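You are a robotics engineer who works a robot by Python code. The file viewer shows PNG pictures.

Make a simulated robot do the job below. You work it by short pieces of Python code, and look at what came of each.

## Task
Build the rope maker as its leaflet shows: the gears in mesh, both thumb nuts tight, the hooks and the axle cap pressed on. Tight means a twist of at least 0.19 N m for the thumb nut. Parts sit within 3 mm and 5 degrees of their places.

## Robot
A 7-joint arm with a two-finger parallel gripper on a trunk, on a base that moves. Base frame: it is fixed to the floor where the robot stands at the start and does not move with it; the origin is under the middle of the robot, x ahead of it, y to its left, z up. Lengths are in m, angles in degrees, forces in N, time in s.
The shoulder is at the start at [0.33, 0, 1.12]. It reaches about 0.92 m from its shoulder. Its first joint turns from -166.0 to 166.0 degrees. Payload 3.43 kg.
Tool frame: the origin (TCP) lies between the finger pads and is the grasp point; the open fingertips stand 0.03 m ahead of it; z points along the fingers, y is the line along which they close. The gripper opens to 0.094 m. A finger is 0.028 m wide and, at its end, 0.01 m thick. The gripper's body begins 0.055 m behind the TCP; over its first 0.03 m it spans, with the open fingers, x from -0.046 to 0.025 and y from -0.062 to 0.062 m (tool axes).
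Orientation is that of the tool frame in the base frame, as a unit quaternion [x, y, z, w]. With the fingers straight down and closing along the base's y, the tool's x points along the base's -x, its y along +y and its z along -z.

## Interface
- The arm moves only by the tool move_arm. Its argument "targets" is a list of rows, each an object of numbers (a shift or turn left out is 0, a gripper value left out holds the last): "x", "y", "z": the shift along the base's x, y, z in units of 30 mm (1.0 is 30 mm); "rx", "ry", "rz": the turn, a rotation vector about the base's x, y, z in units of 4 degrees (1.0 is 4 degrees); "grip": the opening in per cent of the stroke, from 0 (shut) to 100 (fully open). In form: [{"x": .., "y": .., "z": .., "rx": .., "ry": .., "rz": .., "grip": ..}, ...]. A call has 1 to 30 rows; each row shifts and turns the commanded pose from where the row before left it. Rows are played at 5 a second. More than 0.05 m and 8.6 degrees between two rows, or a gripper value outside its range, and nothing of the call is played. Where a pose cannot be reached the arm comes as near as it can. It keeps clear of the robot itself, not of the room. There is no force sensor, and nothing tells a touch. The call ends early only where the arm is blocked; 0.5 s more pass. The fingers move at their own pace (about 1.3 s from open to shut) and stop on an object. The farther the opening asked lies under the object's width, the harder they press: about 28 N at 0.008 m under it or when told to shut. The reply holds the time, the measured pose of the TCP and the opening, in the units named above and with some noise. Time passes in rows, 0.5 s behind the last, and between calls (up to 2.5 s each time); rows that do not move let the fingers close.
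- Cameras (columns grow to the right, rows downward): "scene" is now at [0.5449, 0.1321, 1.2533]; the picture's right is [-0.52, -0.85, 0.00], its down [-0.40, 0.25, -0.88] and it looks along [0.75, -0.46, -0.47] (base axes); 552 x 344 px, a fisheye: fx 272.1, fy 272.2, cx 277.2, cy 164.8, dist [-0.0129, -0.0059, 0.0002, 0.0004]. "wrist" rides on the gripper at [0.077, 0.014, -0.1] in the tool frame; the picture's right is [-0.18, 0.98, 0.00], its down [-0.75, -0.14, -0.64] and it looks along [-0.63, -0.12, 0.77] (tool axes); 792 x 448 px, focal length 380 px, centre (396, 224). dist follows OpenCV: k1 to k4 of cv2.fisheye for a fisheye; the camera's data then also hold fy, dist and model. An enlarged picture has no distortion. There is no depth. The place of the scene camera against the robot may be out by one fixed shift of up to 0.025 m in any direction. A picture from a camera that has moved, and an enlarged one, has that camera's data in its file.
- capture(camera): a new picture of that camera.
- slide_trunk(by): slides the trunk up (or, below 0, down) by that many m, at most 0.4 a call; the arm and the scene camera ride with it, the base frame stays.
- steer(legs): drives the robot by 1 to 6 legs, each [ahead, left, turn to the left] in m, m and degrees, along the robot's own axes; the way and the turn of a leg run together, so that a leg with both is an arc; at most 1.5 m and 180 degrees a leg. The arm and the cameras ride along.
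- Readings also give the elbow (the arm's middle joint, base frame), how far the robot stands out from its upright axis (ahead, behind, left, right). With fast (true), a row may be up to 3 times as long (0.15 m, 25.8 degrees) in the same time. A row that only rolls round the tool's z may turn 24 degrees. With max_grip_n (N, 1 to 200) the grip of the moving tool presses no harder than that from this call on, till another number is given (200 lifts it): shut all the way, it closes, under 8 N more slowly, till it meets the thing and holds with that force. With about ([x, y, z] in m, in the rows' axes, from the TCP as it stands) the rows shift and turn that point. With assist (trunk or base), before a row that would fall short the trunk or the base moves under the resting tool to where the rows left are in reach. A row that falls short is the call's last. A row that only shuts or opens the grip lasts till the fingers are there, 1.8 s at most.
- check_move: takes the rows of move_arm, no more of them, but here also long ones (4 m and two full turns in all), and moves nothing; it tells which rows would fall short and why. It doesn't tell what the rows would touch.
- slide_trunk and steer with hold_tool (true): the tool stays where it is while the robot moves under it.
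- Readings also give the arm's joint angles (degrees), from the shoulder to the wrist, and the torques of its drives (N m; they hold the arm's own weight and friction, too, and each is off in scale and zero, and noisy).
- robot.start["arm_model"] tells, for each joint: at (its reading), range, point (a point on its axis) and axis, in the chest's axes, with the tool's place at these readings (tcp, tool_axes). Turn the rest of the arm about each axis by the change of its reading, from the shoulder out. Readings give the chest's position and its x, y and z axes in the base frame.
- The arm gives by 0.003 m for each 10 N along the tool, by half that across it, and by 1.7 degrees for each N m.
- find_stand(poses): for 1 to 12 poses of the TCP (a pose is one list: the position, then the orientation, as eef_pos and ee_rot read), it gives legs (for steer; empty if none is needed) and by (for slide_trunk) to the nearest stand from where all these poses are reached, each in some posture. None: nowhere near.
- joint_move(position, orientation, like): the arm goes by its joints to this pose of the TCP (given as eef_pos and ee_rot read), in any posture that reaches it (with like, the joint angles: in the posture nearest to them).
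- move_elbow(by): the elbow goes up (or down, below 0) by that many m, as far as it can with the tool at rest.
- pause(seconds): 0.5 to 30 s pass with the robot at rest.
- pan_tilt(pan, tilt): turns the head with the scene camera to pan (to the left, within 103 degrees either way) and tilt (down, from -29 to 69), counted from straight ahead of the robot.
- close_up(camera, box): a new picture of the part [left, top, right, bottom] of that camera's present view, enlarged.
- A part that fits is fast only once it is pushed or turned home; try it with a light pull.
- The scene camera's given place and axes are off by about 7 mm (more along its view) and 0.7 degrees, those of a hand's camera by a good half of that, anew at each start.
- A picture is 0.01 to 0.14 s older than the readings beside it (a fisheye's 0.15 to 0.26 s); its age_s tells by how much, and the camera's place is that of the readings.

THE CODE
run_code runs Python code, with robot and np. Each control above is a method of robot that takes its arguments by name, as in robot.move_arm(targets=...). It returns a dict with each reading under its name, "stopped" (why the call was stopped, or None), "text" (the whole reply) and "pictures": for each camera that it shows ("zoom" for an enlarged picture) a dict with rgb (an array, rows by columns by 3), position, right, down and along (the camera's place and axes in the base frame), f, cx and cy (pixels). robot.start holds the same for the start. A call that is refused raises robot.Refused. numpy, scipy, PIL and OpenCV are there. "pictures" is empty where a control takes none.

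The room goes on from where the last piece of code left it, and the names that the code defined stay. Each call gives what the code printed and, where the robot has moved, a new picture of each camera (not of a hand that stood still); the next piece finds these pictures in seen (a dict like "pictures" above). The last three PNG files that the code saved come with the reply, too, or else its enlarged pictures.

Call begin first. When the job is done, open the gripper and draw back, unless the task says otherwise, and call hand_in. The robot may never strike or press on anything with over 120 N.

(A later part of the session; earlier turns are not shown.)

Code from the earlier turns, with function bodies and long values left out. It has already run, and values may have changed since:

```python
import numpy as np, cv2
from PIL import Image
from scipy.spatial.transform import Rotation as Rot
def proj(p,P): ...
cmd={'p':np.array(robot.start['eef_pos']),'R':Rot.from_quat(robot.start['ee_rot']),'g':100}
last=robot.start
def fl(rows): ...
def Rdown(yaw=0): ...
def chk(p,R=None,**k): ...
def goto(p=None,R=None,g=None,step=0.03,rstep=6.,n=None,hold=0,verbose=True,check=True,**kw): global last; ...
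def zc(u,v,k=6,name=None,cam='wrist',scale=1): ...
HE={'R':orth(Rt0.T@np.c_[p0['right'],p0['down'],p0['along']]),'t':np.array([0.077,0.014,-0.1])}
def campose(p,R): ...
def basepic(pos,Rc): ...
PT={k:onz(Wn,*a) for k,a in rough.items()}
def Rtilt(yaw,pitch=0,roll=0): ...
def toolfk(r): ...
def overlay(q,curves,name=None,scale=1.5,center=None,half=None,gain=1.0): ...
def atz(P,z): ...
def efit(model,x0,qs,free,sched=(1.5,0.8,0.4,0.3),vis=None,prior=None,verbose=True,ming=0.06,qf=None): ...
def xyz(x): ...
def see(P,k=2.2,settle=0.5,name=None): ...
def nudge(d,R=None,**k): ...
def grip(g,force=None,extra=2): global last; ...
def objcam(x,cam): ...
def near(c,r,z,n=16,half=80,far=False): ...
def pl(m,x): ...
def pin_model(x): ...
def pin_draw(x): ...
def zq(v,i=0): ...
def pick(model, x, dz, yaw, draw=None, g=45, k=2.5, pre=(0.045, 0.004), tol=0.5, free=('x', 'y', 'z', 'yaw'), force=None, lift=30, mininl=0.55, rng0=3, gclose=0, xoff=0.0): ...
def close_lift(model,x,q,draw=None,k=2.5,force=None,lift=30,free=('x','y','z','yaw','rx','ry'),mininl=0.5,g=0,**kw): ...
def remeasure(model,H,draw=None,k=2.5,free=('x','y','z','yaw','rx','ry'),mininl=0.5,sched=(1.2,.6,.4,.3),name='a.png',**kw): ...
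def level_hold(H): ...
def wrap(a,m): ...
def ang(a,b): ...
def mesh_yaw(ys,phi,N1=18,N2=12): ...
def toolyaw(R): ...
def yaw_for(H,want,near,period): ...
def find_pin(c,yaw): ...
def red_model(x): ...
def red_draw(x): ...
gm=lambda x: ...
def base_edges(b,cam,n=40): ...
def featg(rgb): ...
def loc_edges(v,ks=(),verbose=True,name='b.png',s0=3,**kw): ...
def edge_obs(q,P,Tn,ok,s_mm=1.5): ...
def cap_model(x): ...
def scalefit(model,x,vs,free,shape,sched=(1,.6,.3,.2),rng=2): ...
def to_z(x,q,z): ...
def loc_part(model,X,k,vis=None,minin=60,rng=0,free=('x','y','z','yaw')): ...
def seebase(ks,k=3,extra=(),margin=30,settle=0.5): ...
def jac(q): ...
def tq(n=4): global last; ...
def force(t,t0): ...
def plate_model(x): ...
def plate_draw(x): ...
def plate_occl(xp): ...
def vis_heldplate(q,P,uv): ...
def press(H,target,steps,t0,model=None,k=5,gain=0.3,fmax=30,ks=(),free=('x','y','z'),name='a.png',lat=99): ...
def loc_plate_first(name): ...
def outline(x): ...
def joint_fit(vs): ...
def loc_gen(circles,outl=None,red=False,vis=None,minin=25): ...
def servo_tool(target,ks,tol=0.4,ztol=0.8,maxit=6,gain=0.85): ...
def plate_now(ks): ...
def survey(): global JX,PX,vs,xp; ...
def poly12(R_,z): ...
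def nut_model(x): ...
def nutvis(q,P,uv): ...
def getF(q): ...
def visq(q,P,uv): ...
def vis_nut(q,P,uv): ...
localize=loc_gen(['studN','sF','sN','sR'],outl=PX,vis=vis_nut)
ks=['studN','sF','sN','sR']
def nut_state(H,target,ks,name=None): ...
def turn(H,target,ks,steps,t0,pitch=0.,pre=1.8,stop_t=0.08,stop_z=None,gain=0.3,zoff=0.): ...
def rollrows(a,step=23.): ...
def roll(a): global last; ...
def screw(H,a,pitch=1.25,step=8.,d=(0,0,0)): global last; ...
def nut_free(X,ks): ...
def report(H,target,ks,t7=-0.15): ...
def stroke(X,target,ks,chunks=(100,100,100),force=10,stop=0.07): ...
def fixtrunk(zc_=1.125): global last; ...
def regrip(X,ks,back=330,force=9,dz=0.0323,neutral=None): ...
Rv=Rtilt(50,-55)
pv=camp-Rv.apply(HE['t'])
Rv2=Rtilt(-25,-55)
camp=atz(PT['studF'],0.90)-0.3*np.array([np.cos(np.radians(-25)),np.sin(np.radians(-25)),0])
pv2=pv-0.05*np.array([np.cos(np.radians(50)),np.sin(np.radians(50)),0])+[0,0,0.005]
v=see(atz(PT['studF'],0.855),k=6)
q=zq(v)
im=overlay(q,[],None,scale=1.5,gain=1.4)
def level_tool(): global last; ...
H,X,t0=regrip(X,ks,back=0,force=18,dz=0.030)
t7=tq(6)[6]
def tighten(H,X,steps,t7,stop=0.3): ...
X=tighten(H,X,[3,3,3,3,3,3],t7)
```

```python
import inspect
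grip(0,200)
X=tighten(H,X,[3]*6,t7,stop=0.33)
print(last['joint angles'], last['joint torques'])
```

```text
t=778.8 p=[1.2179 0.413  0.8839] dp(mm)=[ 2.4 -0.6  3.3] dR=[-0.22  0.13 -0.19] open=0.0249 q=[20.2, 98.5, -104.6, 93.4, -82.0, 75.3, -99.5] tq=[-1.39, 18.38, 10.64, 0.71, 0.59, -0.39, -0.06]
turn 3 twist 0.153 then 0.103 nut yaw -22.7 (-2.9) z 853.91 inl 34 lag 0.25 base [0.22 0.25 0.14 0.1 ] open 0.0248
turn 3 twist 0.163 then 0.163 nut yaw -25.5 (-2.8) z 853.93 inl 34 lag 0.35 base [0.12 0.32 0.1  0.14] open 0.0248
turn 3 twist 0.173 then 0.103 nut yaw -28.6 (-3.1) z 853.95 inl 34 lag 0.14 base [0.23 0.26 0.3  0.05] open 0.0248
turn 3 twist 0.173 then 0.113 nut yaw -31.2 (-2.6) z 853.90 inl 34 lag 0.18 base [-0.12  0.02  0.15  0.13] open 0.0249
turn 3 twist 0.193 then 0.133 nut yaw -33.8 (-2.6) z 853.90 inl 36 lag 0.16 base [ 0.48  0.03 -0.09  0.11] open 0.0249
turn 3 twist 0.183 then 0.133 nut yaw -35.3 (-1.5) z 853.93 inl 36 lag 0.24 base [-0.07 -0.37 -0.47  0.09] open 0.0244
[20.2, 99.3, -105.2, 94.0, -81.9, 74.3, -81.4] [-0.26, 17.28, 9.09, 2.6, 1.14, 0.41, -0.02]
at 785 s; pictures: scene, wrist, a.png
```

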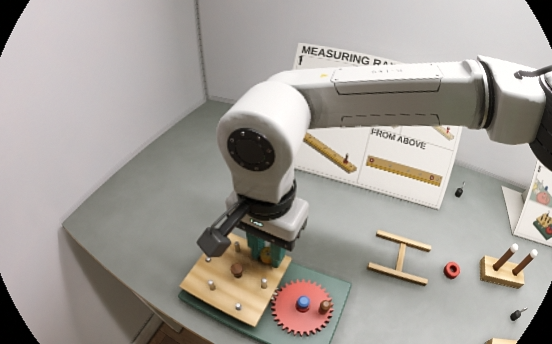

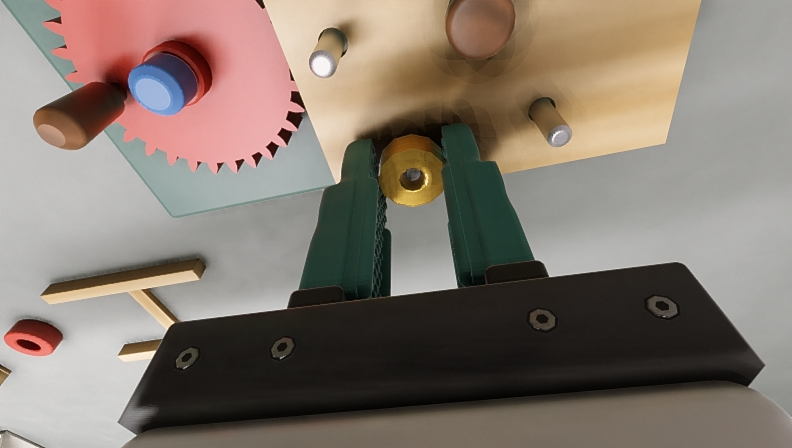

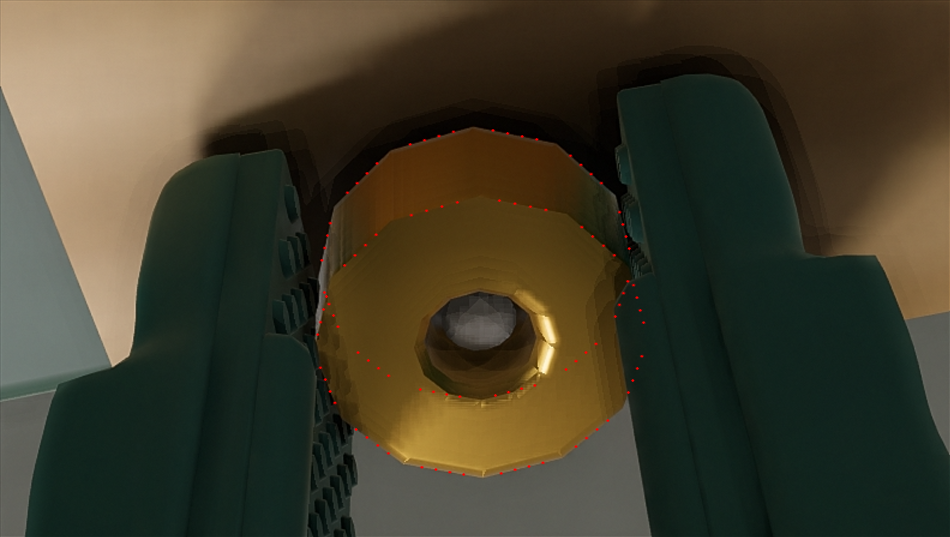

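```python
X=tighten(H,X,[4]*6,t7,stop=0.32)
print(last['joint angles'], last['joint torques'])
```

```text
turn 4 twist 0.183 then 0.093 nut yaw -39.0 (-3.7) z 853.96 inl 35 lag 0.06 base [0.52 0.29 0.47 0.02] open 0.0244
turn 4 twist 0.193 then 0.123 nut yaw -42.2 (-3.2) z 853.90 inl 36 lag 0.24 base [ 0.73 -0.25  0.32  0.04] open 0.0249
turn 4 twist 0.223 then 0.143 nut yaw -46.6 (-4.4) z 853.03 inl 17 lag 0.35 base [-0.35 -0.15 -0.25  0.17] open 0.0249
turn 4 twist 0.153 then 0.113 nut yaw -50.7 (-4.1) z 853.05 inl 17 lag 0.02 base [-0.32  0.56  0.09  0.11] open 0.0249
turn 4 twist 0.173 then 0.113 nut yaw -52.0 (-1.3) z 853.05 inl 20 lag 0.22 base [ 1.12 -0.31  0.02 -0.03] open 0.0250
turn 4 twist 0.143 then 0.103 nut yaw -57.7 (-5.7) z 853.36 inl 15 lag -0.04 base [ 0.03  0.23 -0.33  0.09] open 0.0250
[20.0, 100.0, -106.2, 93.8, -80.7, 73.4, -57.6] [-0.13, 18.26, 9.76, 0.54, 0.4, 0.04, -0.05]
at 791 s; pictures: scene, wrist, a.png
```

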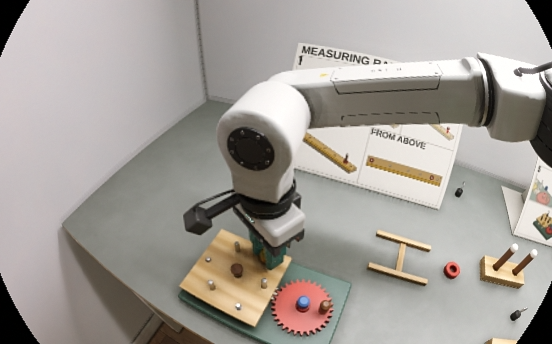

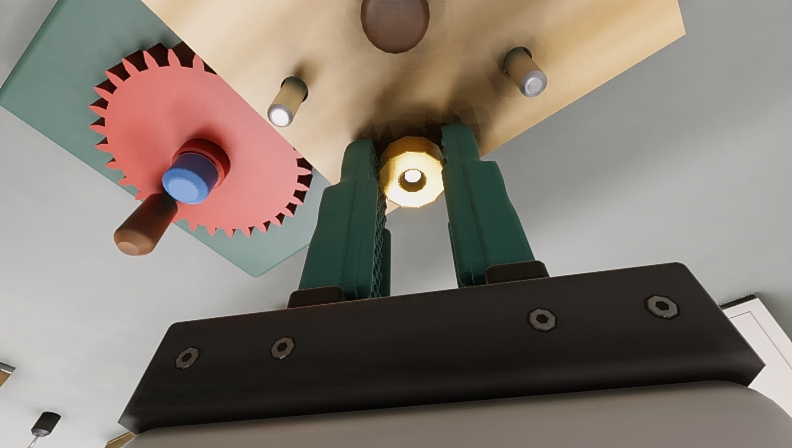

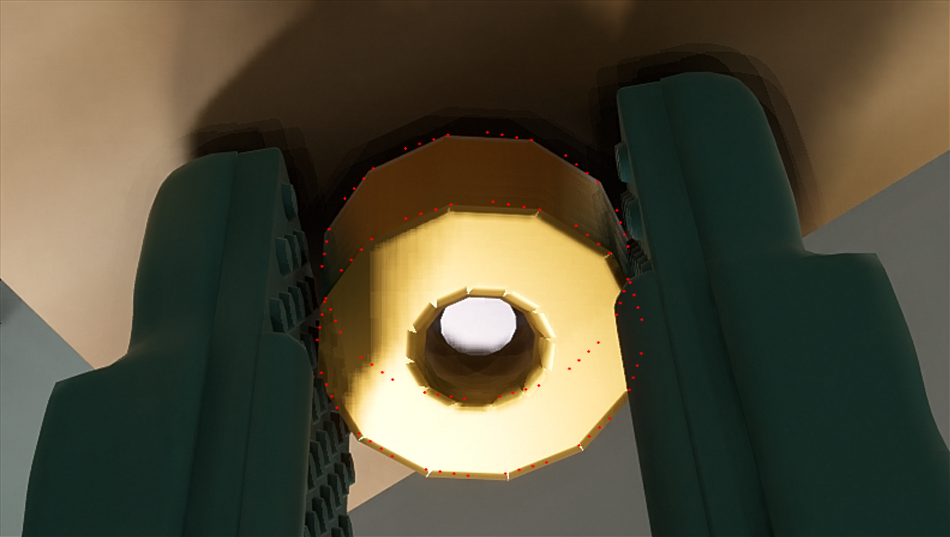

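```python
def nut_yaw(X,name='a.png',k=4,z=853.9):
    v=seebase(ks); p,R=localize(v,ks,verbose=False,name=None); v['z'].append(zc(*proj(zq(v,None),xyz(X)),k)); q=zq(v,-1)
    res=[]
    for dy in np.arange(-12,15,3):
        xx=dict(X); xx['yaw']=X['yaw']+dy; xx['z']=z
        try: xm=efit(nut_model,xx,[q],['x','y','yaw'],vis=visq,sched=(.8,.4,.2),verbose=False)
        except Exception: continue
        res.append((xm['_inl'],-xm['_med'],xm))
    res.sort(key=lambda a:(a[0],a[1]),reverse=True); b=res[0][2]
    if name: overlay(q,[nut_model(b)[0]],name,scale=1.2)
    return b,v,p,R,[(r[0],round(r[2]['yaw'],1)) for r in res]
b,v,p,R,rs=nut_yaw(X)
print(b,rs,toolyaw(R),v['fit'])
print(tq(6))
```

```text
{'x': 1216.6594451718338, 'y': 413.07159283389836, 'z': 853.9, 'R': 13, 'h': 11.4, 'h0': 0.3, 'yaw': -80.1316610667852, 'rx': 0, 'ry': 0, '_n': 39, '_inl': 39, '_med': 0.01204934915459985} [(39, -80.1), (22, -50.3), (22, -35.7), (21, -38.5), (20, -64.6), (20, -62.3), (19, -68.0), (18, -59.2), (17, -65.8)] -51.499915515286546 {'x': 0.05254969142777849, 'y': 0.24287307980660672, 'z': -0.3308955690473391, 'u': -0.03875582104681592, 'v': 0.09455014025788946, 'w': 0.07860445963347128, '_n': 198, '_inl': 184, '_med': 0.03443617000741783}
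[-0.0933 18.3533  9.73    0.3517  0.35    0.0283 -0.0983]
at 795 s; pictures: scene, wrist, a.png
```

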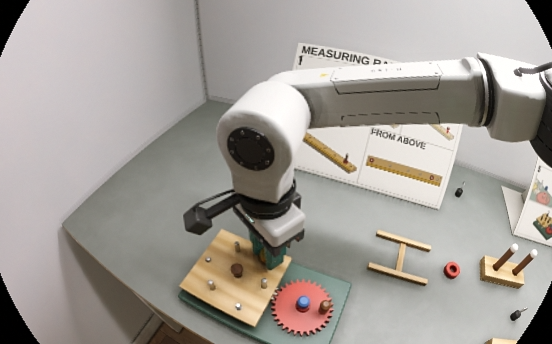

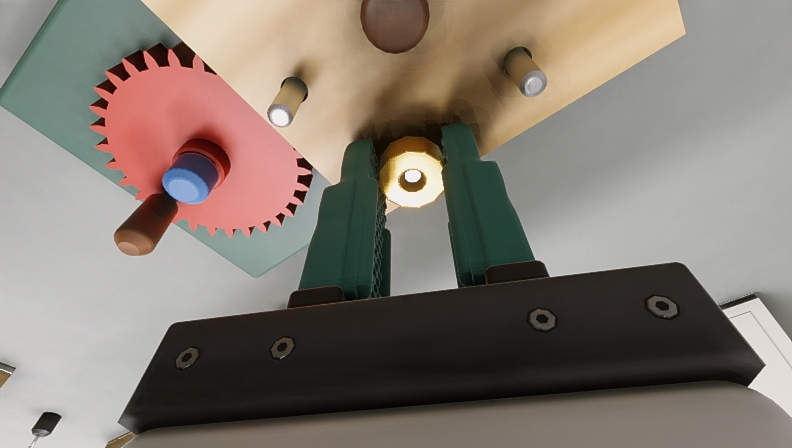

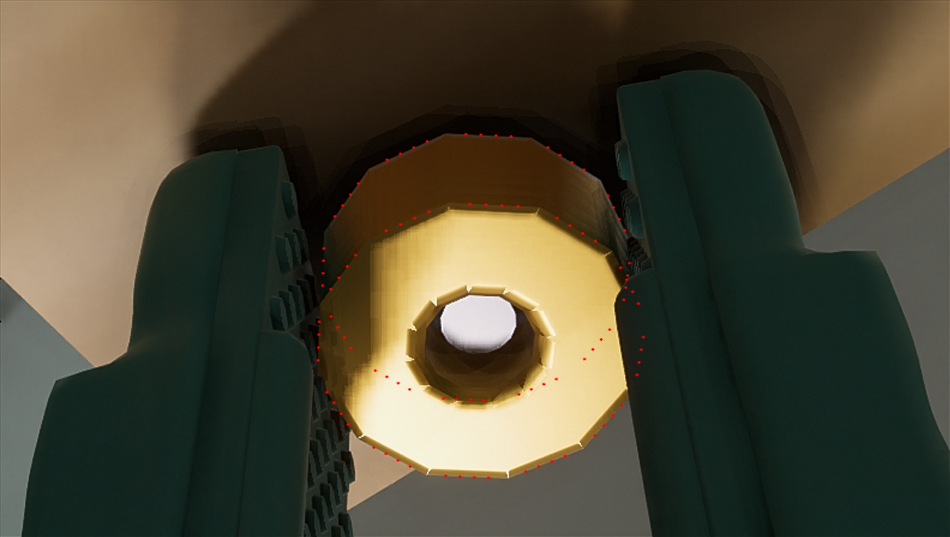

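```python
X=dict(b); X['yaw']=-50.1
grip(40)
print('rest',tq(3)[6])
def freecal(a,n=4):
    out=[]
    for i in range(n):
        screw({'t':np.zeros(3)},a,pitch=0); t=[last['joint torques'][6]]
        for j in range(2): t.append(robot.pause(seconds=0.5)['joint torques'][6])
        out.append(t)
    print(a,np.round(out,2).tolist(),np.round(np.mean(out,0),3))
freecal(4); freecal(-4); freecal(-8,2); freecal(8,2)
b,v,p,R,rs=nut_yaw(X); print(b,rs,toolyaw(R),v['fit'])
```

```text
t=796.0 p=[1.2163 0.414  0.8831] dp(mm)=[0.8 0.5 2.5] dR=[ 0.05  0.1  -0.25] open=0.038 q=[20.0, 99.9, -106.2, 93.8, -80.7, 73.4, -57.6] tq=[-0.26, 18.47, 10.06, 0.8, 0.56, 0.08, -0.15]
rest -0.1466666666666667
4 [[-0.14, -0.18, -0.15], [-0.15, -0.16, -0.15], [-0.18, -0.16, -0.15], [-0.16, -0.15, -0.15]] [-0.158 -0.162 -0.15 ]
-4 [[-0.18, -0.12, -0.15], [-0.19, -0.14, -0.15], [-0.15, -0.13, -0.15], [-0.18, -0.13, -0.16]] [-0.175 -0.13  -0.152]
-8 [[-0.14, -0.12, -0.15], [-0.16, -0.14, -0.15]] [-0.15 -0.13 -0.15]
8 [[-0.15, -0.17, -0.15], [-0.18, -0.17, -0.14]] [-0.165 -0.17  -0.145]
{'x': 1216.6563433845092, 'y': 413.08961243290406, 'z': 853.9, 'R': 13, 'h': 11.4, 'h0': 0.3, 'yaw': -50.15036353525867, 'rx': 0, 'ry': 0, '_n': 48, '_inl': 48, '_med': 0.014372964182589019} [(48, -50.2), (48, -50.2), (48, -50.2), (48, -50.1), (48, -50.2), (48, -50.2), (47, -50.1), (44, -50.1), (16, -58.8)] -51.38230899551341 {'x': 0.2357117250674214, 'y': 0.24529188575946803, 'z': 0.4235666068234871, 'u': -0.04379510020858821, 'v': 0.08569238129717105, 'w': 0.09965386032169433, '_n': 191, '_inl': 178, '_med': 0.03462289522055634}
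at 817 s; pictures: scene, wrist, a.png
```

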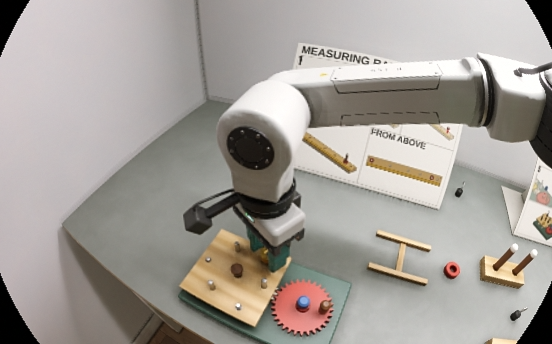

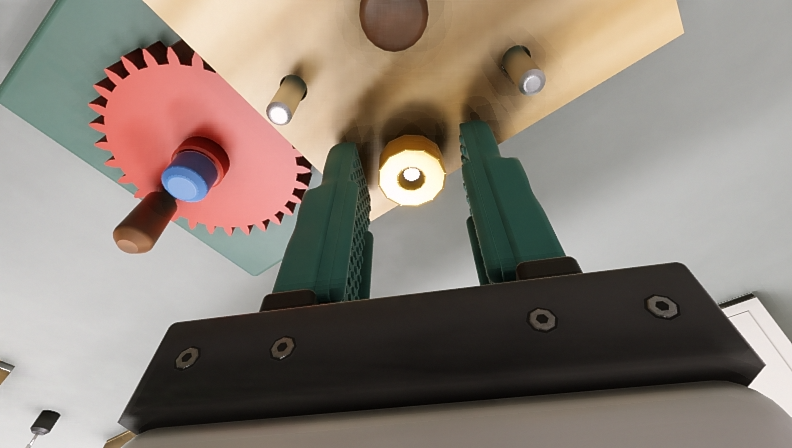

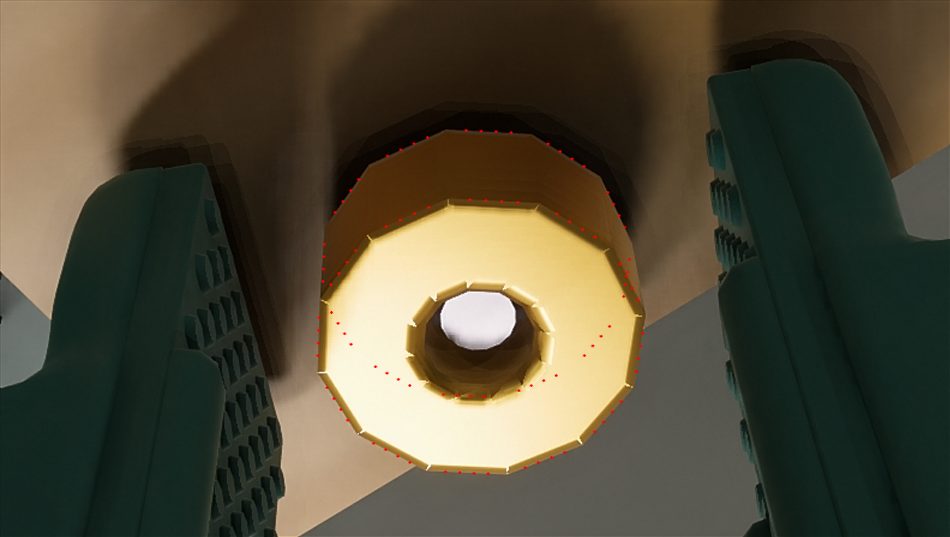

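```python
X=dict(b)
def tighten2(H,X,steps,t7=-0.153,stop=0.4,rs=8.):
    for a in steps:
        screw(H,a,pitch=0,step=rs); tw=last['joint torques'][6]-t7
        xx=dict(X); xx['yaw']-=a/2
        b,v,p,R,rs_=nut_yaw(xx); tw2=last['joint torques'][6]-t7
        d=wrap(b['yaw']-X['yaw']+a/2,30)-a/2; b['yaw']=X['yaw']+d
        print('turn %.0f twist %.3f then %.3f nut yaw %.1f (%.1f) inl %d/%d rel %.1f base %s open %.4f cmd-act %s'%(a,tw,tw2,b['yaw'],d,b['_inl'],b['_n'],wrap(toolyaw(R)-b['yaw']-15,30),np.round([v['fit'][k] for k in 'xyzw'],2),last['opening'],np.round((cmd['p']-p)*1e3,1)))
        if b['_inl']>0.7*b['_n']: X=dict(X,yaw=b['yaw'])
        else: X=dict(X,yaw=X['yaw']-a/2)
        if tw>stop or abs(v['fit']['w'])>0.5: break
    return X
H,X,t0=regrip(X,ks,back=76,force=200,dz=0.0295)
X=tighten2(H,X,[4]*6)
```

```text
free: nut z 853.84 inl 48/48 err [ 0.72 -0.7  -1.45] dyaw 0.2 J7 -133 base [ 0.03  0.02 -0.61  0.1 ] chest 1.1222
  free: nut z 853.79 inl 48/48 err [-0.38 -0.68 -0.15] dyaw 0.4 J7 -133 base [ 0.57 -0.47 -0.22  0.07] chest 1.1222
  free: nut z 853.84 inl 48/48 err [ 0.26  0.3  -0.37] dyaw 0.4 J7 -133 base [ 0.13 -0.03 -0.4   0.07] chest 1.1222
t=822.0 p=[1.2164 0.4136 0.8833] dp(mm)=[0.7 1.  3.8] dR=[-0.11 -0.02 -0.07] open=0.0246 q=[20.7, 97.5, -103.4, 93.8, -83.1, 76.2, -133.1] tq=[-0.1, 18.8, 10.02, 1.04, 0.48, 0.15, -0.16]
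  held [-0.14  0.04 29.42] z 853.80 cmd-act [-0.84 -0.41 -3.7 ]
turn 4 twist 0.183 then 0.133 nut yaw -51.1 (-1.0) inl 37/38 rel -3.1 base [ 0.31  0.17 -0.31  0.16] open 0.0246 cmd-act [-0.4 -0.2 -3.7]
turn 4 twist 0.183 then 0.123 nut yaw -51.9 (-0.8) inl 37/37 rel -6.2 base [ 0.38 -0.12 -0.35  0.01] open 0.0246 cmd-act [-0.  -0.1 -3.7]
turn 4 twist 0.103 then 0.093 nut yaw -51.9 (0.0) inl 37/37 rel -10.3 base [ 0.45 -0.05 -0.11 -0.03] open 0.0246 cmd-act [-0.1 -0.2 -3.6]
turn 4 twist 0.113 then 0.083 nut yaw -52.2 (-0.3) inl 37/38 rel -13.8 base [-0.32  0.14 -0.29  0.19] open 0.0246 cmd-act [ 0.1 -0.1 -3.5]
turn 4 twist 0.163 then 0.123 nut yaw -52.7 (-0.5) inl 37/37 rel 12.5 base [ 0.06 -0.33 -0.52  0.16] open 0.0246 cmd-act [ 0.4 -0.2 -3.4]
turn 4 twist 0.163 then 0.133 nut yaw -53.5 (-0.8) inl 37/37 rel 9.2 base [ 0.17 -0.24 -0.53  0.17] open 0.0247 cmd-act [ 0.1 -0.4 -3.5]
at 829 s; pictures: scene, wrist, b.png, a.png
```

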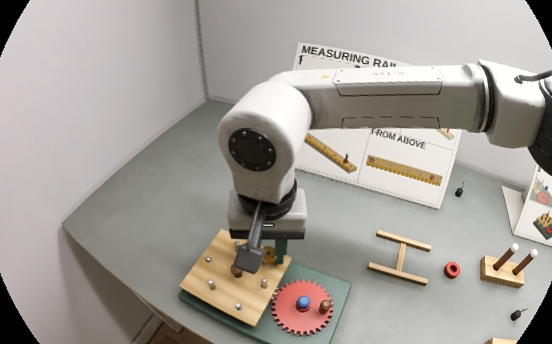

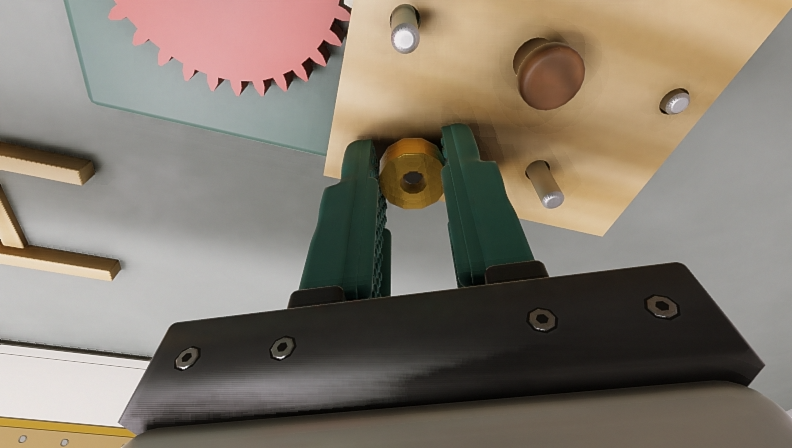

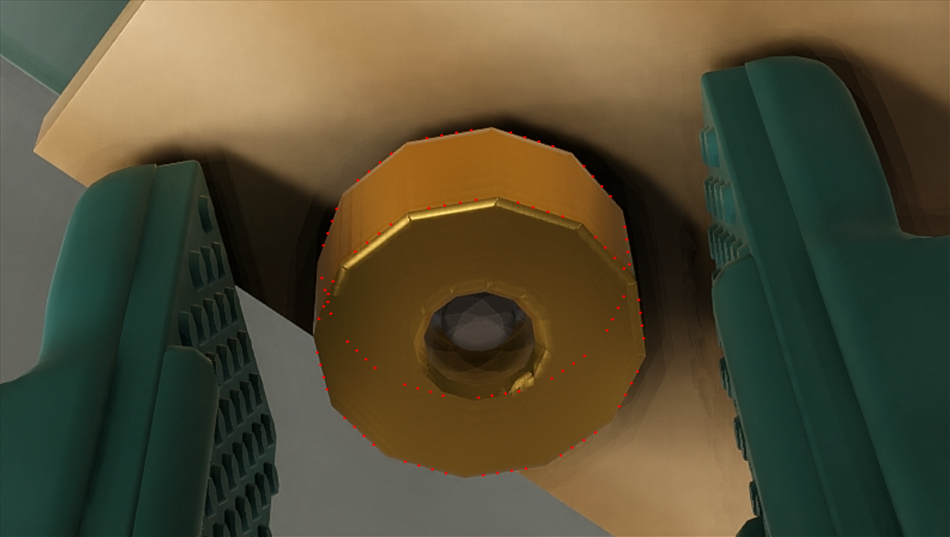

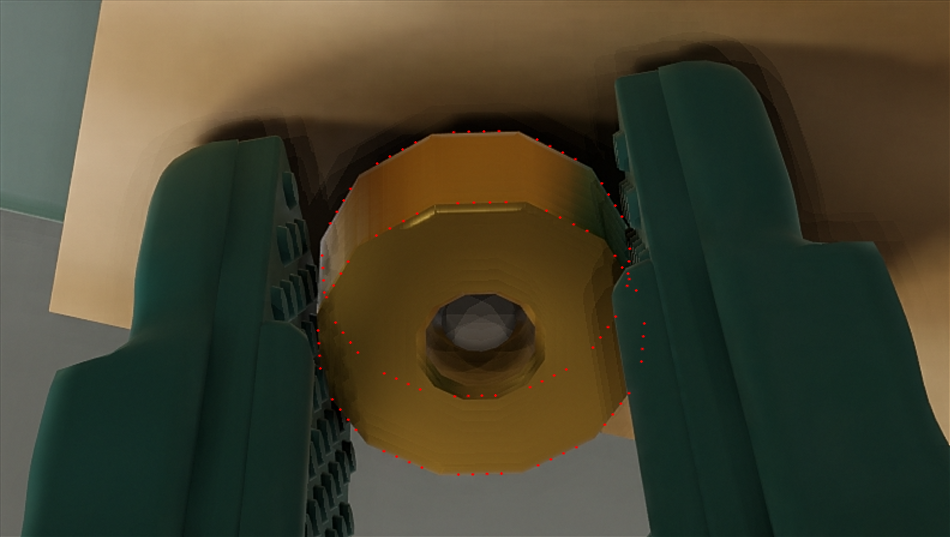

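```python
H,X,t0=regrip(X,ks,back=24,force=200,dz=0.0335)
t0=tq(3)
v=seebase(ks); p0,R0=localize(v,ks,verbose=False,name=None)
for i in range(16):
    nudge([0,0,-1.0],verbose=False,check=False); T=np.array(last['joint torques']); F=force(T,t0)
    v=seebase(ks); p,R=localize(v,ks,verbose=False,name=None); F2=force(last['joint torques'],t0)
    print(i,'dz %.2f'%((p[2]-p0[2])*1e3),'F',np.round(F,1),np.round(F2,1),'open',last['opening'],'chest',last['chest position'][2])
    if (p[2]-p0[2])<-0.0035 or abs(F[2])>45: break
grip(40)
nudge([0,0,(i+1)*1.0],verbose=False,check=False)
```

```text
t=829.6 p=[1.2165 0.4126 0.8833] dp(mm)=[ 0.8 -0.   3.8] dR=[ 0.12 -0.23  0.02] open=0.0375 q=[20.6, 98.3, -104.2, 94.0, -82.6, 75.2, -109.3] tq=[-0.57, 17.93, 10.0, 0.67, 0.55, 0.09, -0.17]
  free: nut z 853.89 inl 48/48 err [0.61 1.   3.59] dyaw -2.8 J7 -133 base [-0.01  0.15 -0.03  0.09] chest 1.1222
  free: nut z 853.83 inl 48/48 err [ 0.27 -0.03  2.69] dyaw -0.3 J7 -131 base [ 0.61 -0.23 -0.06  0.01] chest 1.1222
  free: nut z 853.80 inl 48/48 err [ 0.06 -0.08  1.08] dyaw -0.5 J7 -131 base [ 0.39 -0.12 -0.35  0.12] chest 1.1222
  free: nut z 853.85 inl 48/48 err [-0.15 -0.12  0.44] dyaw -0.4 J7 -131 base [-0.01  0.29 -0.42  0.13] chest 1.1222
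t=835.2 p=[1.2179 0.4133 0.8867] dp(mm)=[1.5 0.1 2. ] dR=[ 0.13 -0.09 -0.32] open=0.0246 q=[20.8, 97.8, -103.1, 93.8, -82.8, 76.4, -130.3] tq=[-0.54, 18.39, 10.31, 1.09, 0.62, 0.09, -0.19]
  held [ 0.46  0.03 33.66] z 853.87 cmd-act [-0.73  0.09 -2.86]
0 dz 0.11 F [-1.9 -1.5 -3.1] [-2.  -1.3 -2.7] open 0.0246 chest 1.1222
1 dz 0.02 F [ 0.5 -1.  -5.8] [ 0.6 -1.2 -5.1] open 0.0246 chest 1.1223
2 dz -0.00 F [ 0.8  0.8 -5.3] [ 0.8  0.4 -5.1] open 0.0246 chest 1.1223
3 dz 0.07 F [ 0.9  1.3 -8.1] [ 0.9  1.  -7. ] open 0.0246 chest 1.1223
4 dz 0.02 F [  0.9   1.5 -10.2] [ 0.8  1.3 -8.9] open 0.0246 chest 1.1223
5 dz -0.00 F [  1.1   1.7 -12.7] [  0.9   1.4 -11.2] open 0.0246 chest 1.1223
6 dz -0.64 F [ -1.2   1.8 -15.2] [ -1.4   1.7 -14.1] open 0.0246 chest 1.1223
7 dz -1.26 F [  0.6   1.7 -14.5] [  0.7   1.7 -14.2] open 0.0246 chest 1.1224
8 dz -1.88 F [  1.    1.8 -14.9] [  0.8   1.6 -14.2] open 0.0246 chest 1.1224
9 dz -3.28 F [ -1.4   1.8 -15.2] [ -1.4   1.6 -14.4] open 0.0246 chest 1.1223
10 dz -3.74 F [  0.6   1.5 -14.5] [  0.6   1.6 -14.4] open 0.0246 chest 1.1224
t=849.1 p=[1.2174 0.4124 0.879 ] dp(mm)=[ 1.  -0.8  5.3] dR=[ 0.    0.   -0.19] open=0.0375 q=[20.5, 97.3, -103.6, 93.5, -83.4, 76.0, -130.4] tq=[-1.01, 15.68, 8.19, 1.52, 0.35, -0.15, -0.15]
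at 850 s; pictures: scene, wrist, b.png
```

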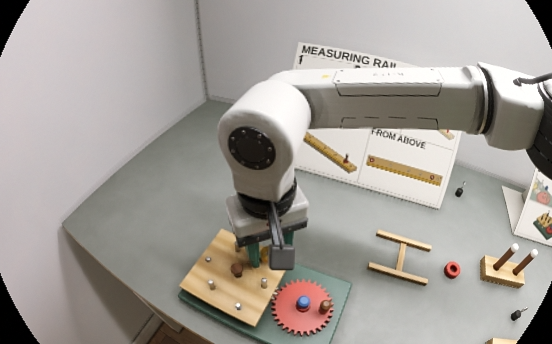

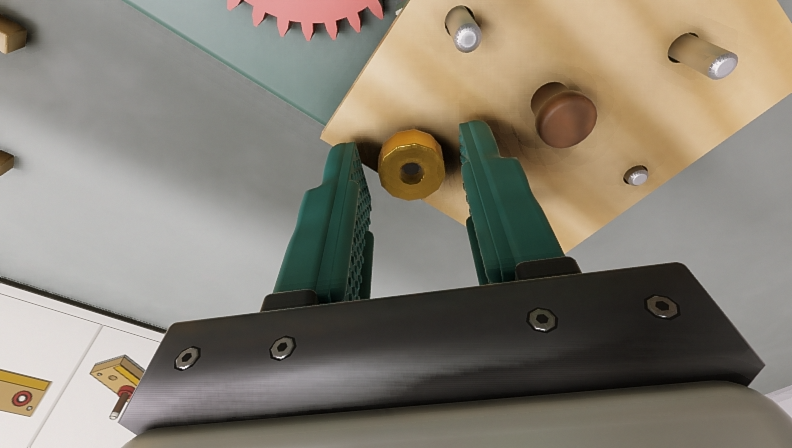

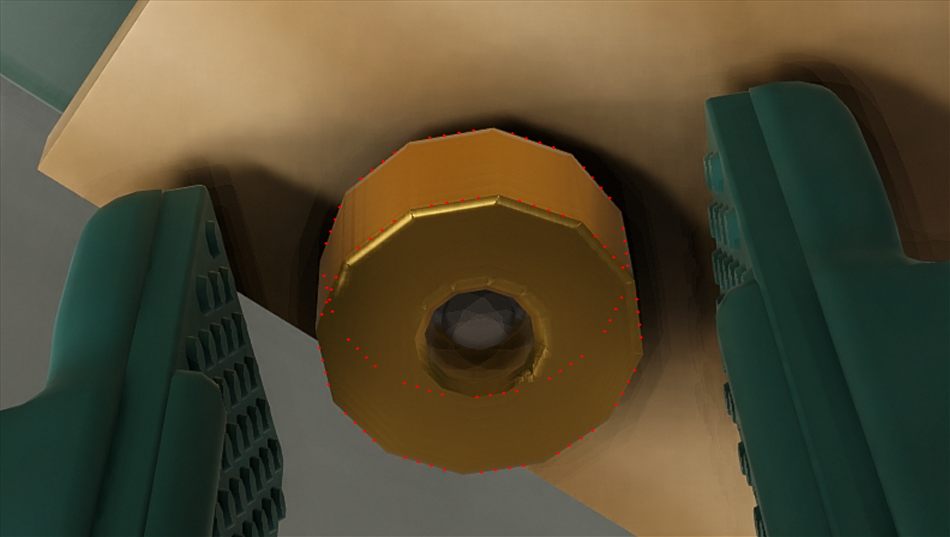

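```python
H,X,t0=regrip(X,ks,back=30,force=200,dz=0.0305)
X=tighten2(H,X,[12,12,24,24,24],rs=8.)
print(last['joint angles'])
```

```text
free: nut z 853.88 inl 48/48 err [-0.68  0.05 -4.15] dyaw 0.3 J7 -160 base [ 0.41 -0.14 -0.18  0.08] chest 1.1222
  free: nut z 853.88 inl 48/48 err [ 0.12  0.98 -1.75] dyaw 0.3 J7 -160 base [ 0.61 -0.38  0.09  0.14] chest 1.1222
  free: nut z 853.85 inl 48/48 err [-1.2  -0.26  0.2 ] dyaw 0.3 J7 -160 base [ 0.5  -0.15 -0.2   0.11] chest 1.1222
  free: nut z 853.85 inl 48/48 err [ 0.44 -0.4  -0.03] dyaw 0.3 J7 -160 base [ 0.47 -0.27 -0.4   0.13] chest 1.1222
  free: nut z 853.86 inl 48/48 err [ 0.44 -0.41 -0.01] dyaw 0.3 J7 -160 base [ 0.47 -0.26 -0.4   0.13] chest 1.1222
t=856.3 p=[1.217  0.413  0.8837] dp(mm)=[ 1.6 -0.5  3. ] dR=[ 0.1   0.05 -0.31] open=0.0246 q=[21.0, 96.6, -102.2, 93.9, -84.1, 77.3, -160.2] tq=[-1.16, 17.7, 10.47, 1.89, 1.03, 0.03, -0.13]
  held [-0.39  0.03 30.3 ] z 853.98 cmd-act [-1.01  0.86 -3.61]
turn 12 twist 0.193 then 0.133 nut yaw -57.6 (-4.4) inl 33/37 rel -7.5 base [ 0.58 -0.46 -0.35  0.24] open 0.0245 cmd-act [-0.6  1.  -3.7]
turn 12 twist 0.093 then 0.103 nut yaw -56.7 (0.8) inl 35/37 rel 9.6 base [ 0.46 -0.19 -0.22  0.09] open 0.0245 cmd-act [-0.9  0.7 -3.8]
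turn 24 twist 0.113 then 0.103 nut yaw -58.3 (-1.6) inl 36/37 rel -12.8 base [ 0.23 -0.48 -0.19  0.14] open 0.0246 cmd-act [-0.9  0.6 -3.3]
turn 24 twist 0.143 then 0.083 nut yaw -60.4 (-2.1) inl 36/38 rel -4.6 base [ 0.51 -0.12  0.17  0.03] open 0.0248 cmd-act [-2.   1.  -3.2]
turn 24 twist 0.063 then 0.033 nut yaw -61.0 (-0.6) inl 37/37 rel 1.7 base [-0.09  0.02 -0.46  0.08] open 0.0244 cmd-act [-1.4  1.1 -3.3]
[20.1, 99.5, -105.5, 93.6, -81.2, 74.3, -64.8]
at 864 s; pictures: scene, wrist, b.png, a.png
```

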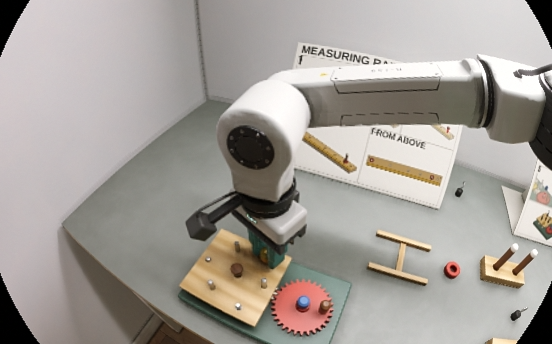

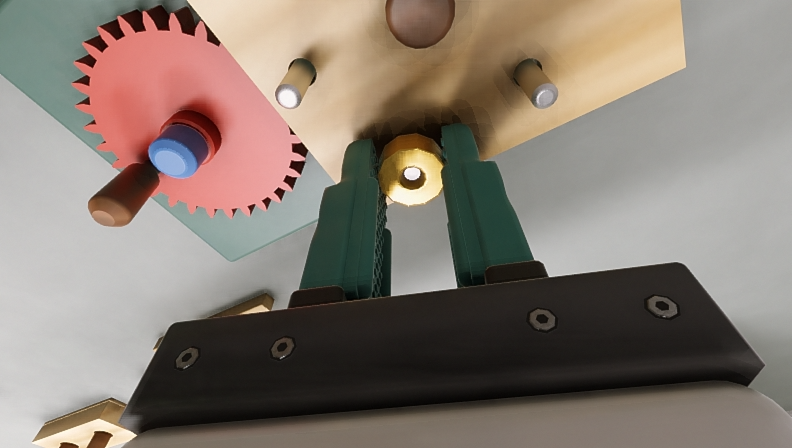

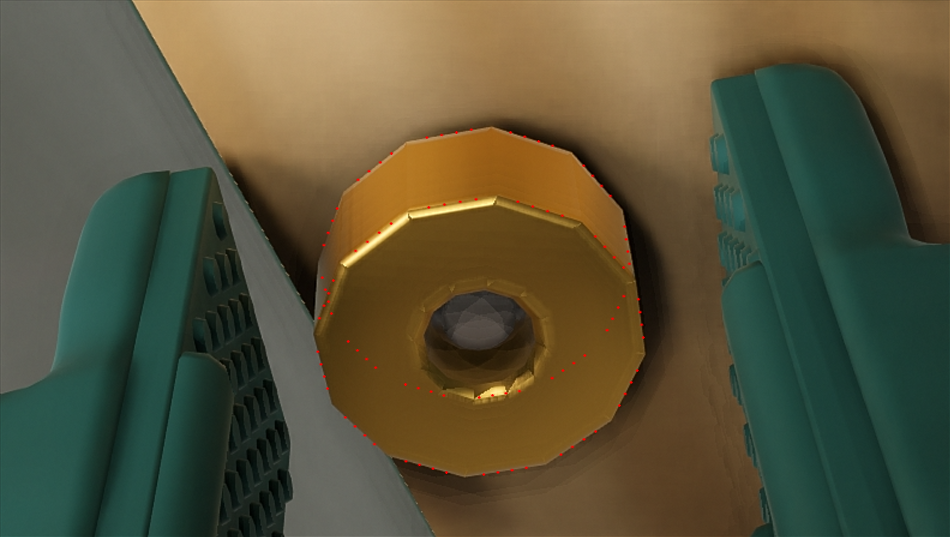

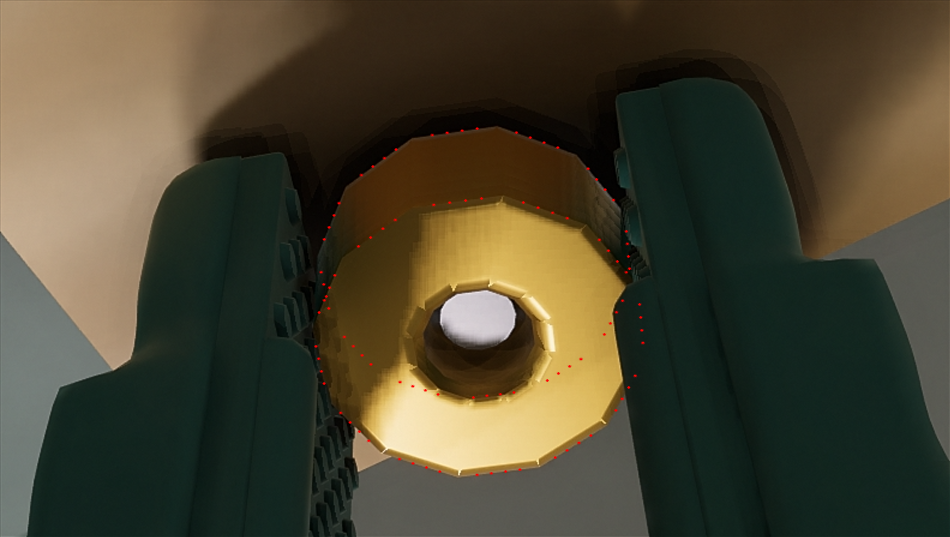

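```python
H,X,t0=regrip(X,ks,back=90,force=200,dz=0.0305)
def small(n,a,t7=-0.153):
    o=[]
    for i in range(n):
        screw({'t':np.zeros(3)},a,pitch=0); o.append(last['joint torques'][6]-t7)
    print('step',a,'twists',np.round(o,2),'open',last['opening']); return o
small(14,0.7)
X=tighten2(H,X,[0.5])
```

```text
t=864.5 p=[1.2179 0.4129 0.8833] dp(mm)=[ 2.5 -1.2  2.6] dR=[-0.26 -0.02 -0.16] open=0.0375 q=[20.1, 99.5, -105.4, 93.6, -81.1, 74.4, -64.8] tq=[-0.29, 18.76, 10.0, 0.68, 0.57, 0.11, -0.15]
  free: nut z 853.80 inl 48/48 err [ 0.61 -0.14  0.21] dyaw -1.9 J7 -154 base [0.75 0.14 0.28 0.21] chest 1.1226
  free: nut z 853.76 inl 48/48 err [-0.6  -0.19 -0.35] dyaw -1.7 J7 -154 base [ 1.1  -0.7   0.02  0.08] chest 1.1226
  free: nut z 853.81 inl 48/48 err [0.23 0.77 0.01] dyaw -1.8 J7 -154 base [0.73 0.03 0.5  0.19] chest 1.1226
  free: nut z 853.84 inl 48/48 err [ 0.04 -0.31  0.47] dyaw -1.8 J7 -154 base [ 0.95 -0.19  0.04  0.1 ] chest 1.1226
t=870.6 p=[1.2171 0.4143 0.8827] dp(mm)=[ 1.5 -0.1  2.1] dR=[ 0.04 -0.11 -0.11] open=0.0247 q=[20.8, 96.6, -102.5, 93.7, -84.1, 77.1, -154.3] tq=[-0.57, 18.34, 10.27, 1.35, 0.74, 0.06, -0.16]
  held [ 0.39 -0.02 29.6 ] z 853.85 cmd-act [-1.37  1.07 -2.88]
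step 0.7 twists [0.11 0.11 0.13 0.12 0.13 0.15 0.15 0.17 0.17 0.19 0.18 0.19 0.17 0.2 ] open 0.0246
turn 0 twist 0.163 then 0.073 nut yaw -63.7 (-3.0) inl 32/36 rel -5.7 base [ 0.61 -0.29  0.02  0.29] open 0.0246 cmd-act [-1.6  0.8 -3.1]
at 878 s; pictures: scene, wrist, b.png, a.png
```

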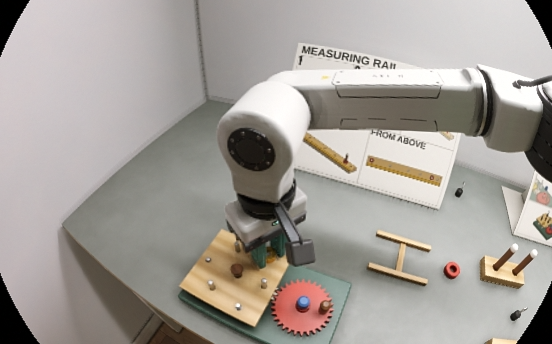

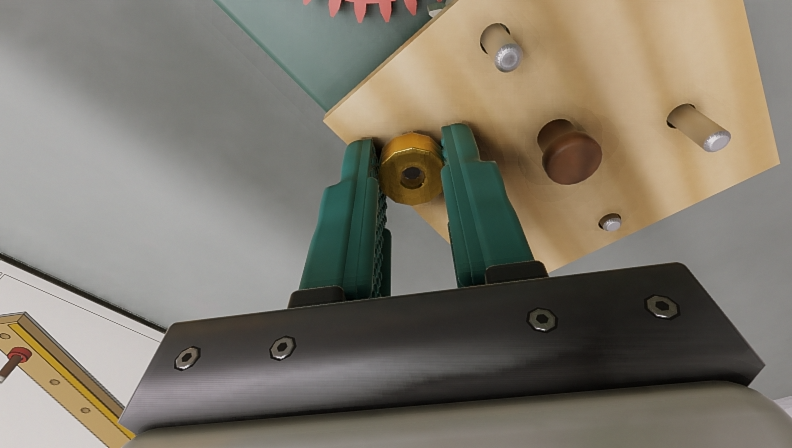

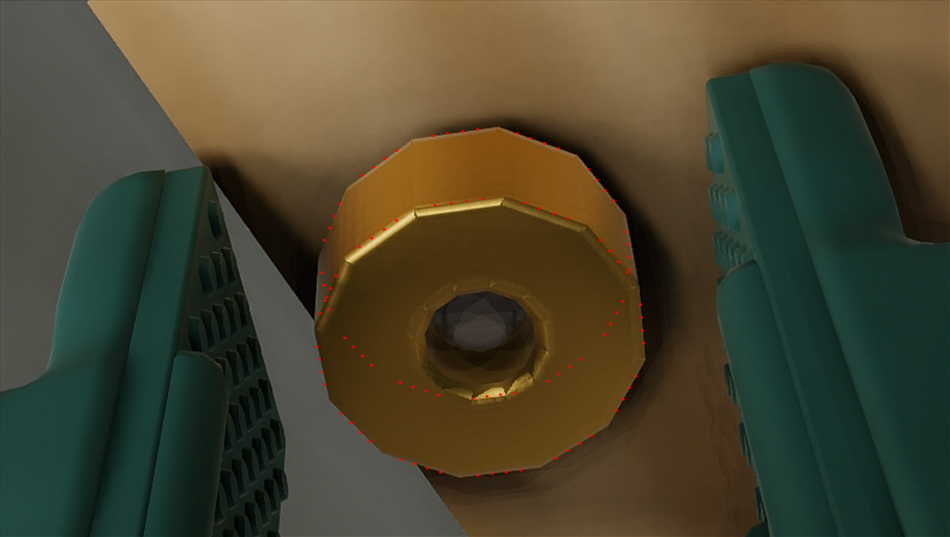

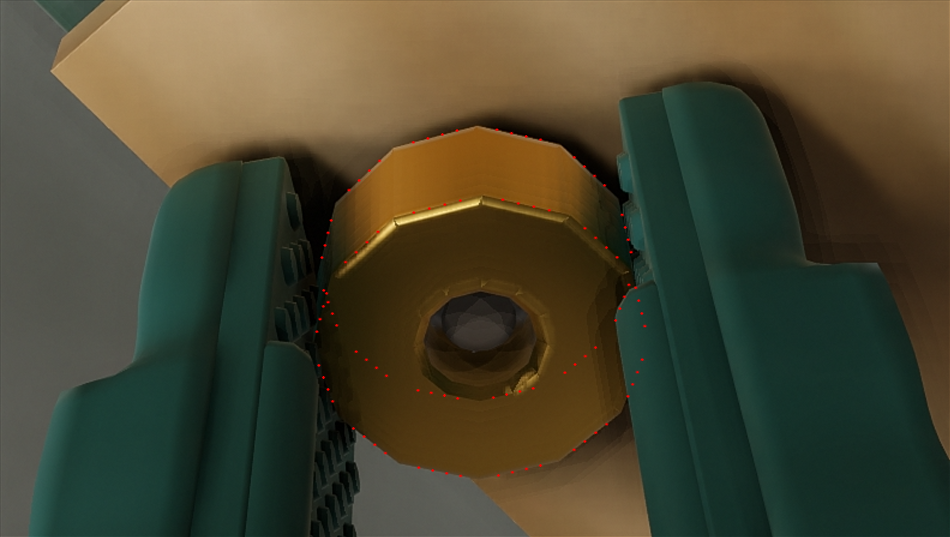

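```python
def brisk(X,n,a,per=24.):
    global last
    for i in range(n):
        k=int(np.ceil(a/per)); r=robot.move_arm(targets=fl([dict(rz=-a/k/4)]*k)); last=r; cmd['R']=Rot.from_euler('z',-a,degrees=True)*cmd['R']; tw=r['joint torques'][6]+0.153
        if r['stopped']: print(r['text']); break
        xx=dict(X); xx['yaw']-=4
        b,v,p,R,rs_=nut_yaw(xx); d=wrap(b['yaw']-X['yaw']+10,30)-10
        print('brisk %.0f twist %.3f nut yaw %.1f (%.1f) inl %d/%d rel %.1f base %s open %.4f J7 %.0f intool %s'%(a,tw,X['yaw']+d,d,b['_inl'],b['_n'],wrap(toolyaw(R)-b['yaw']-15,30),np.round([v['fit'][k] for k in 'xyzw'],2),last['opening'],last['joint angles'][6],np.round(R.inv().apply(xyz(X)-p)*1e3,1)))
        if b['_inl']>0.7*b['_n']: X=dict(X,yaw=X['yaw']+d)
        if abs(v['fit']['w'])>0.8: break
    return X
X=brisk(X,4,24)
```

```text
brisk 24 twist 0.153 nut yaw -64.5 (-0.8) inl 38/38 rel 1.2 base [ 0.34 -0.1   0.4   0.11] open 0.0244 J7 -120 intool [ 0.   0.1 29.8]
brisk 24 twist 0.193 nut yaw -67.2 (-2.7) inl 37/38 rel 9.8 base [ 0.19 -0.33  0.54  0.11] open 0.0244 J7 -96 intool [-1.   0.  29.6]
brisk 24 twist 0.153 nut yaw -68.1 (-0.8) inl 39/39 rel -13.5 base [ 0.51 -0.1   0.14  0.08] open 0.0249 J7 -72 intool [-1.4  0.1 29.7]
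brisk 24 twist 0.193 nut yaw -68.9 (-0.9) inl 36/36 rel -6.9 base [ 0.99 -0.71  0.03  0.02] open 0.0246 J7 -48 intool [-1.9  0.  29.8]
at 882 s; pictures: scene, wrist, a.png
```

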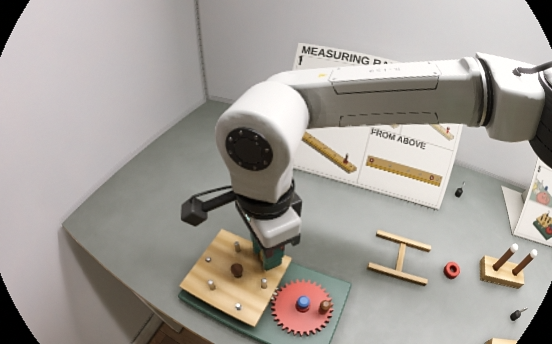

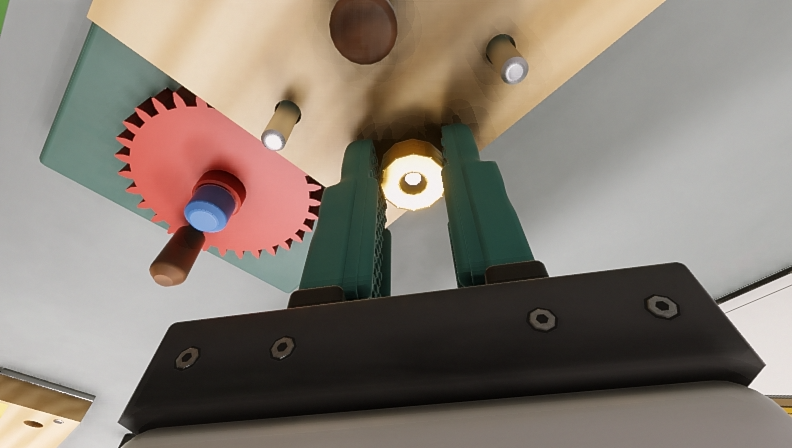

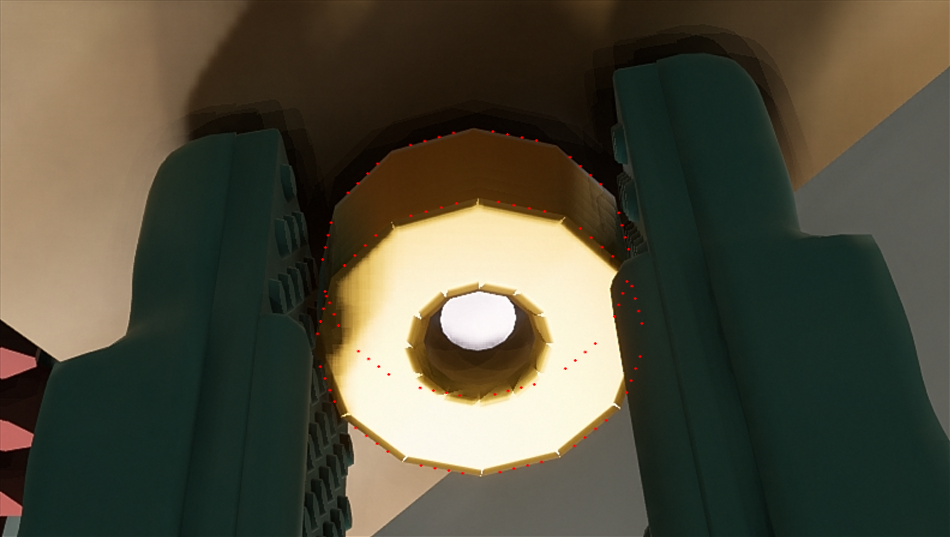

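```python
def longstroke(X,n=8,a=30,rs=4.,dz=0.0305,lim=150):
    back=30*round((last['joint angles'][6]+150)/30)
    H,X,t0=regrip(X,ks,back=back,force=200,dz=dz); H['t'][0]=0
    for i in range(n):
        if last['joint angles'][6]+a>lim: break
        X=tighten2(H,X,[a],rs=rs)
        p,R=toolfk(last)
    return X
def tighten2(H,X,steps,t7=-0.153,stop=0.4,rs=8.):
    for a in steps:
        screw(H,a,pitch=0,step=rs); tw=last['joint torques'][6]-t7; m=min(a/2,8)
        xx=dict(X); xx['yaw']-=min(m,3)
        b,v,p,R,rs_=nut_yaw(xx); tw2=last['joint torques'][6]-t7
        d=wrap(b['yaw']-X['yaw']+m,30)-m; b['yaw']=X['yaw']+d; e=(xyz(X)-p)*1e3
        print('turn %.0f twist %.3f then %.3f nut yaw %.1f (%.1f) inl %d/%d rel %.1f base %s open %.4f off %s J7 %.0f'%(a,tw,tw2,b['yaw'],d,b['_inl'],b['_n'],wrap(toolyaw(R)-b['yaw']-15,30),np.round([v['fit'][k] for k in 'xyzw'],2),last['opening'],np.round(e,1),last['joint angles'][6]))
        if b['_inl']>0.7*b['_n']: X=dict(X,yaw=b['yaw'])
        else: X=dict(X,yaw=X['yaw']-1)
        if abs(v['fit']['w'])>0.8 or np.hypot(*e[:2])>3.5 or abs(e[2]+30.3)>2.5: raise RuntimeError('check')
        if tw>stop: break
    return X
X=longstroke(X,n=7,a=33)
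```

```text
t=882.9 p=[1.2155 0.4137 0.8838] dp(mm)=[-0.1 -0.7  3.2] dR=[ 0.    0.   -0.12] open=0.0379 q=[19.7, 99.9, -106.2, 93.6, -80.6, 73.5, -48.4] tq=[-0.33, 18.97, 10.38, 0.49, 0.64, 0.03, -0.14]
  free: nut z 853.84 inl 44/48 err [-0.18 -0.88  1.36] dyaw 6.3 J7 -138 base [-0.06 -0.11  0.    0.16] chest 1.1225
  free: nut z 854.04 inl 45/48 err [ 0.39 -1.14 -0.05] dyaw 0.0 J7 -144 base [0.54 0.12 0.58 0.29] chest 1.1225
  free: nut z 853.93 inl 48/48 err [-0.1  -0.16 -0.26] dyaw 0.2 J7 -144 base [ 0.92 -0.23  0.53  0.28] chest 1.1225
t=888.1 p=[1.2162 0.4144 0.884 ] dp(mm)=[0.5 1.4 2.5] dR=[-0.04  0.11 -0.07] open=0.0243 q=[20.7, 97.1, -102.9, 93.6, -83.6, 76.8, -144.4] tq=[-0.12, 18.39, 10.3, 0.99, 0.62, 0.07, -0.12]
  held [ 0.3  -0.02 30.38] z 854.05 cmd-act [-1.18 -0.37 -2.95]
turn 33 twist 0.143 then 0.053 nut yaw -70.7 (-2.6) inl 38/38 rel -1.7 base [-0.08  0.08  0.18  0.17] open 0.0243 off [  0.7   0.1 -30.7] J7 -111
turn 33 twist 0.123 then 0.063 nut yaw -72.9 (-2.2) inl 38/39 rel -2.4 base [0.17 0.12 0.71 0.09] open 0.0247 off [  0.6  -0.3 -31.1] J7 -79
turn 33 twist 0.223 then 0.133 nut yaw -72.9 (-0.1) inl 37/38 rel -5.4 base [0.05 0.09 0.58 0.16] open 0.0246 off [ -0.4   0.8 -31.3] J7 -46
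turn 33 twist 0.133 then 0.133 nut yaw -74.3 (-1.4) inl 37/37 rel -7.1 base [ 0.79  0.09 -0.01  0.07] open 0.0245 off [  0.1  -0.7 -30.9] J7 -13
turn 33 twist 0.083 then 0.093 nut yaw -78.0 (-3.8) inl 37/38 rel -6.2 base [-0.82  0.98 -0.42  0.17] open 0.0246 off [  0.8  -0.1 -30.2] J7 19
turn 33 twist 0.213 then 0.123 nut yaw -77.1 (1.0) inl 37/37 rel -10.1 base [0.41 0.29 0.07 0.12] open 0.0248 off [  0.5   0.1 -30.7] J7 52
turn 33 twist 0.143 then 0.123 nut yaw -77.7 (-0.6) inl 34/37 rel -12.3 base [ 0.15  0.55 -0.42  0.35] open 0.0247 off [  0.7  -0.2 -30.7] J7 84
at 907 s; pictures: scene, wrist, b.png, a.png
```

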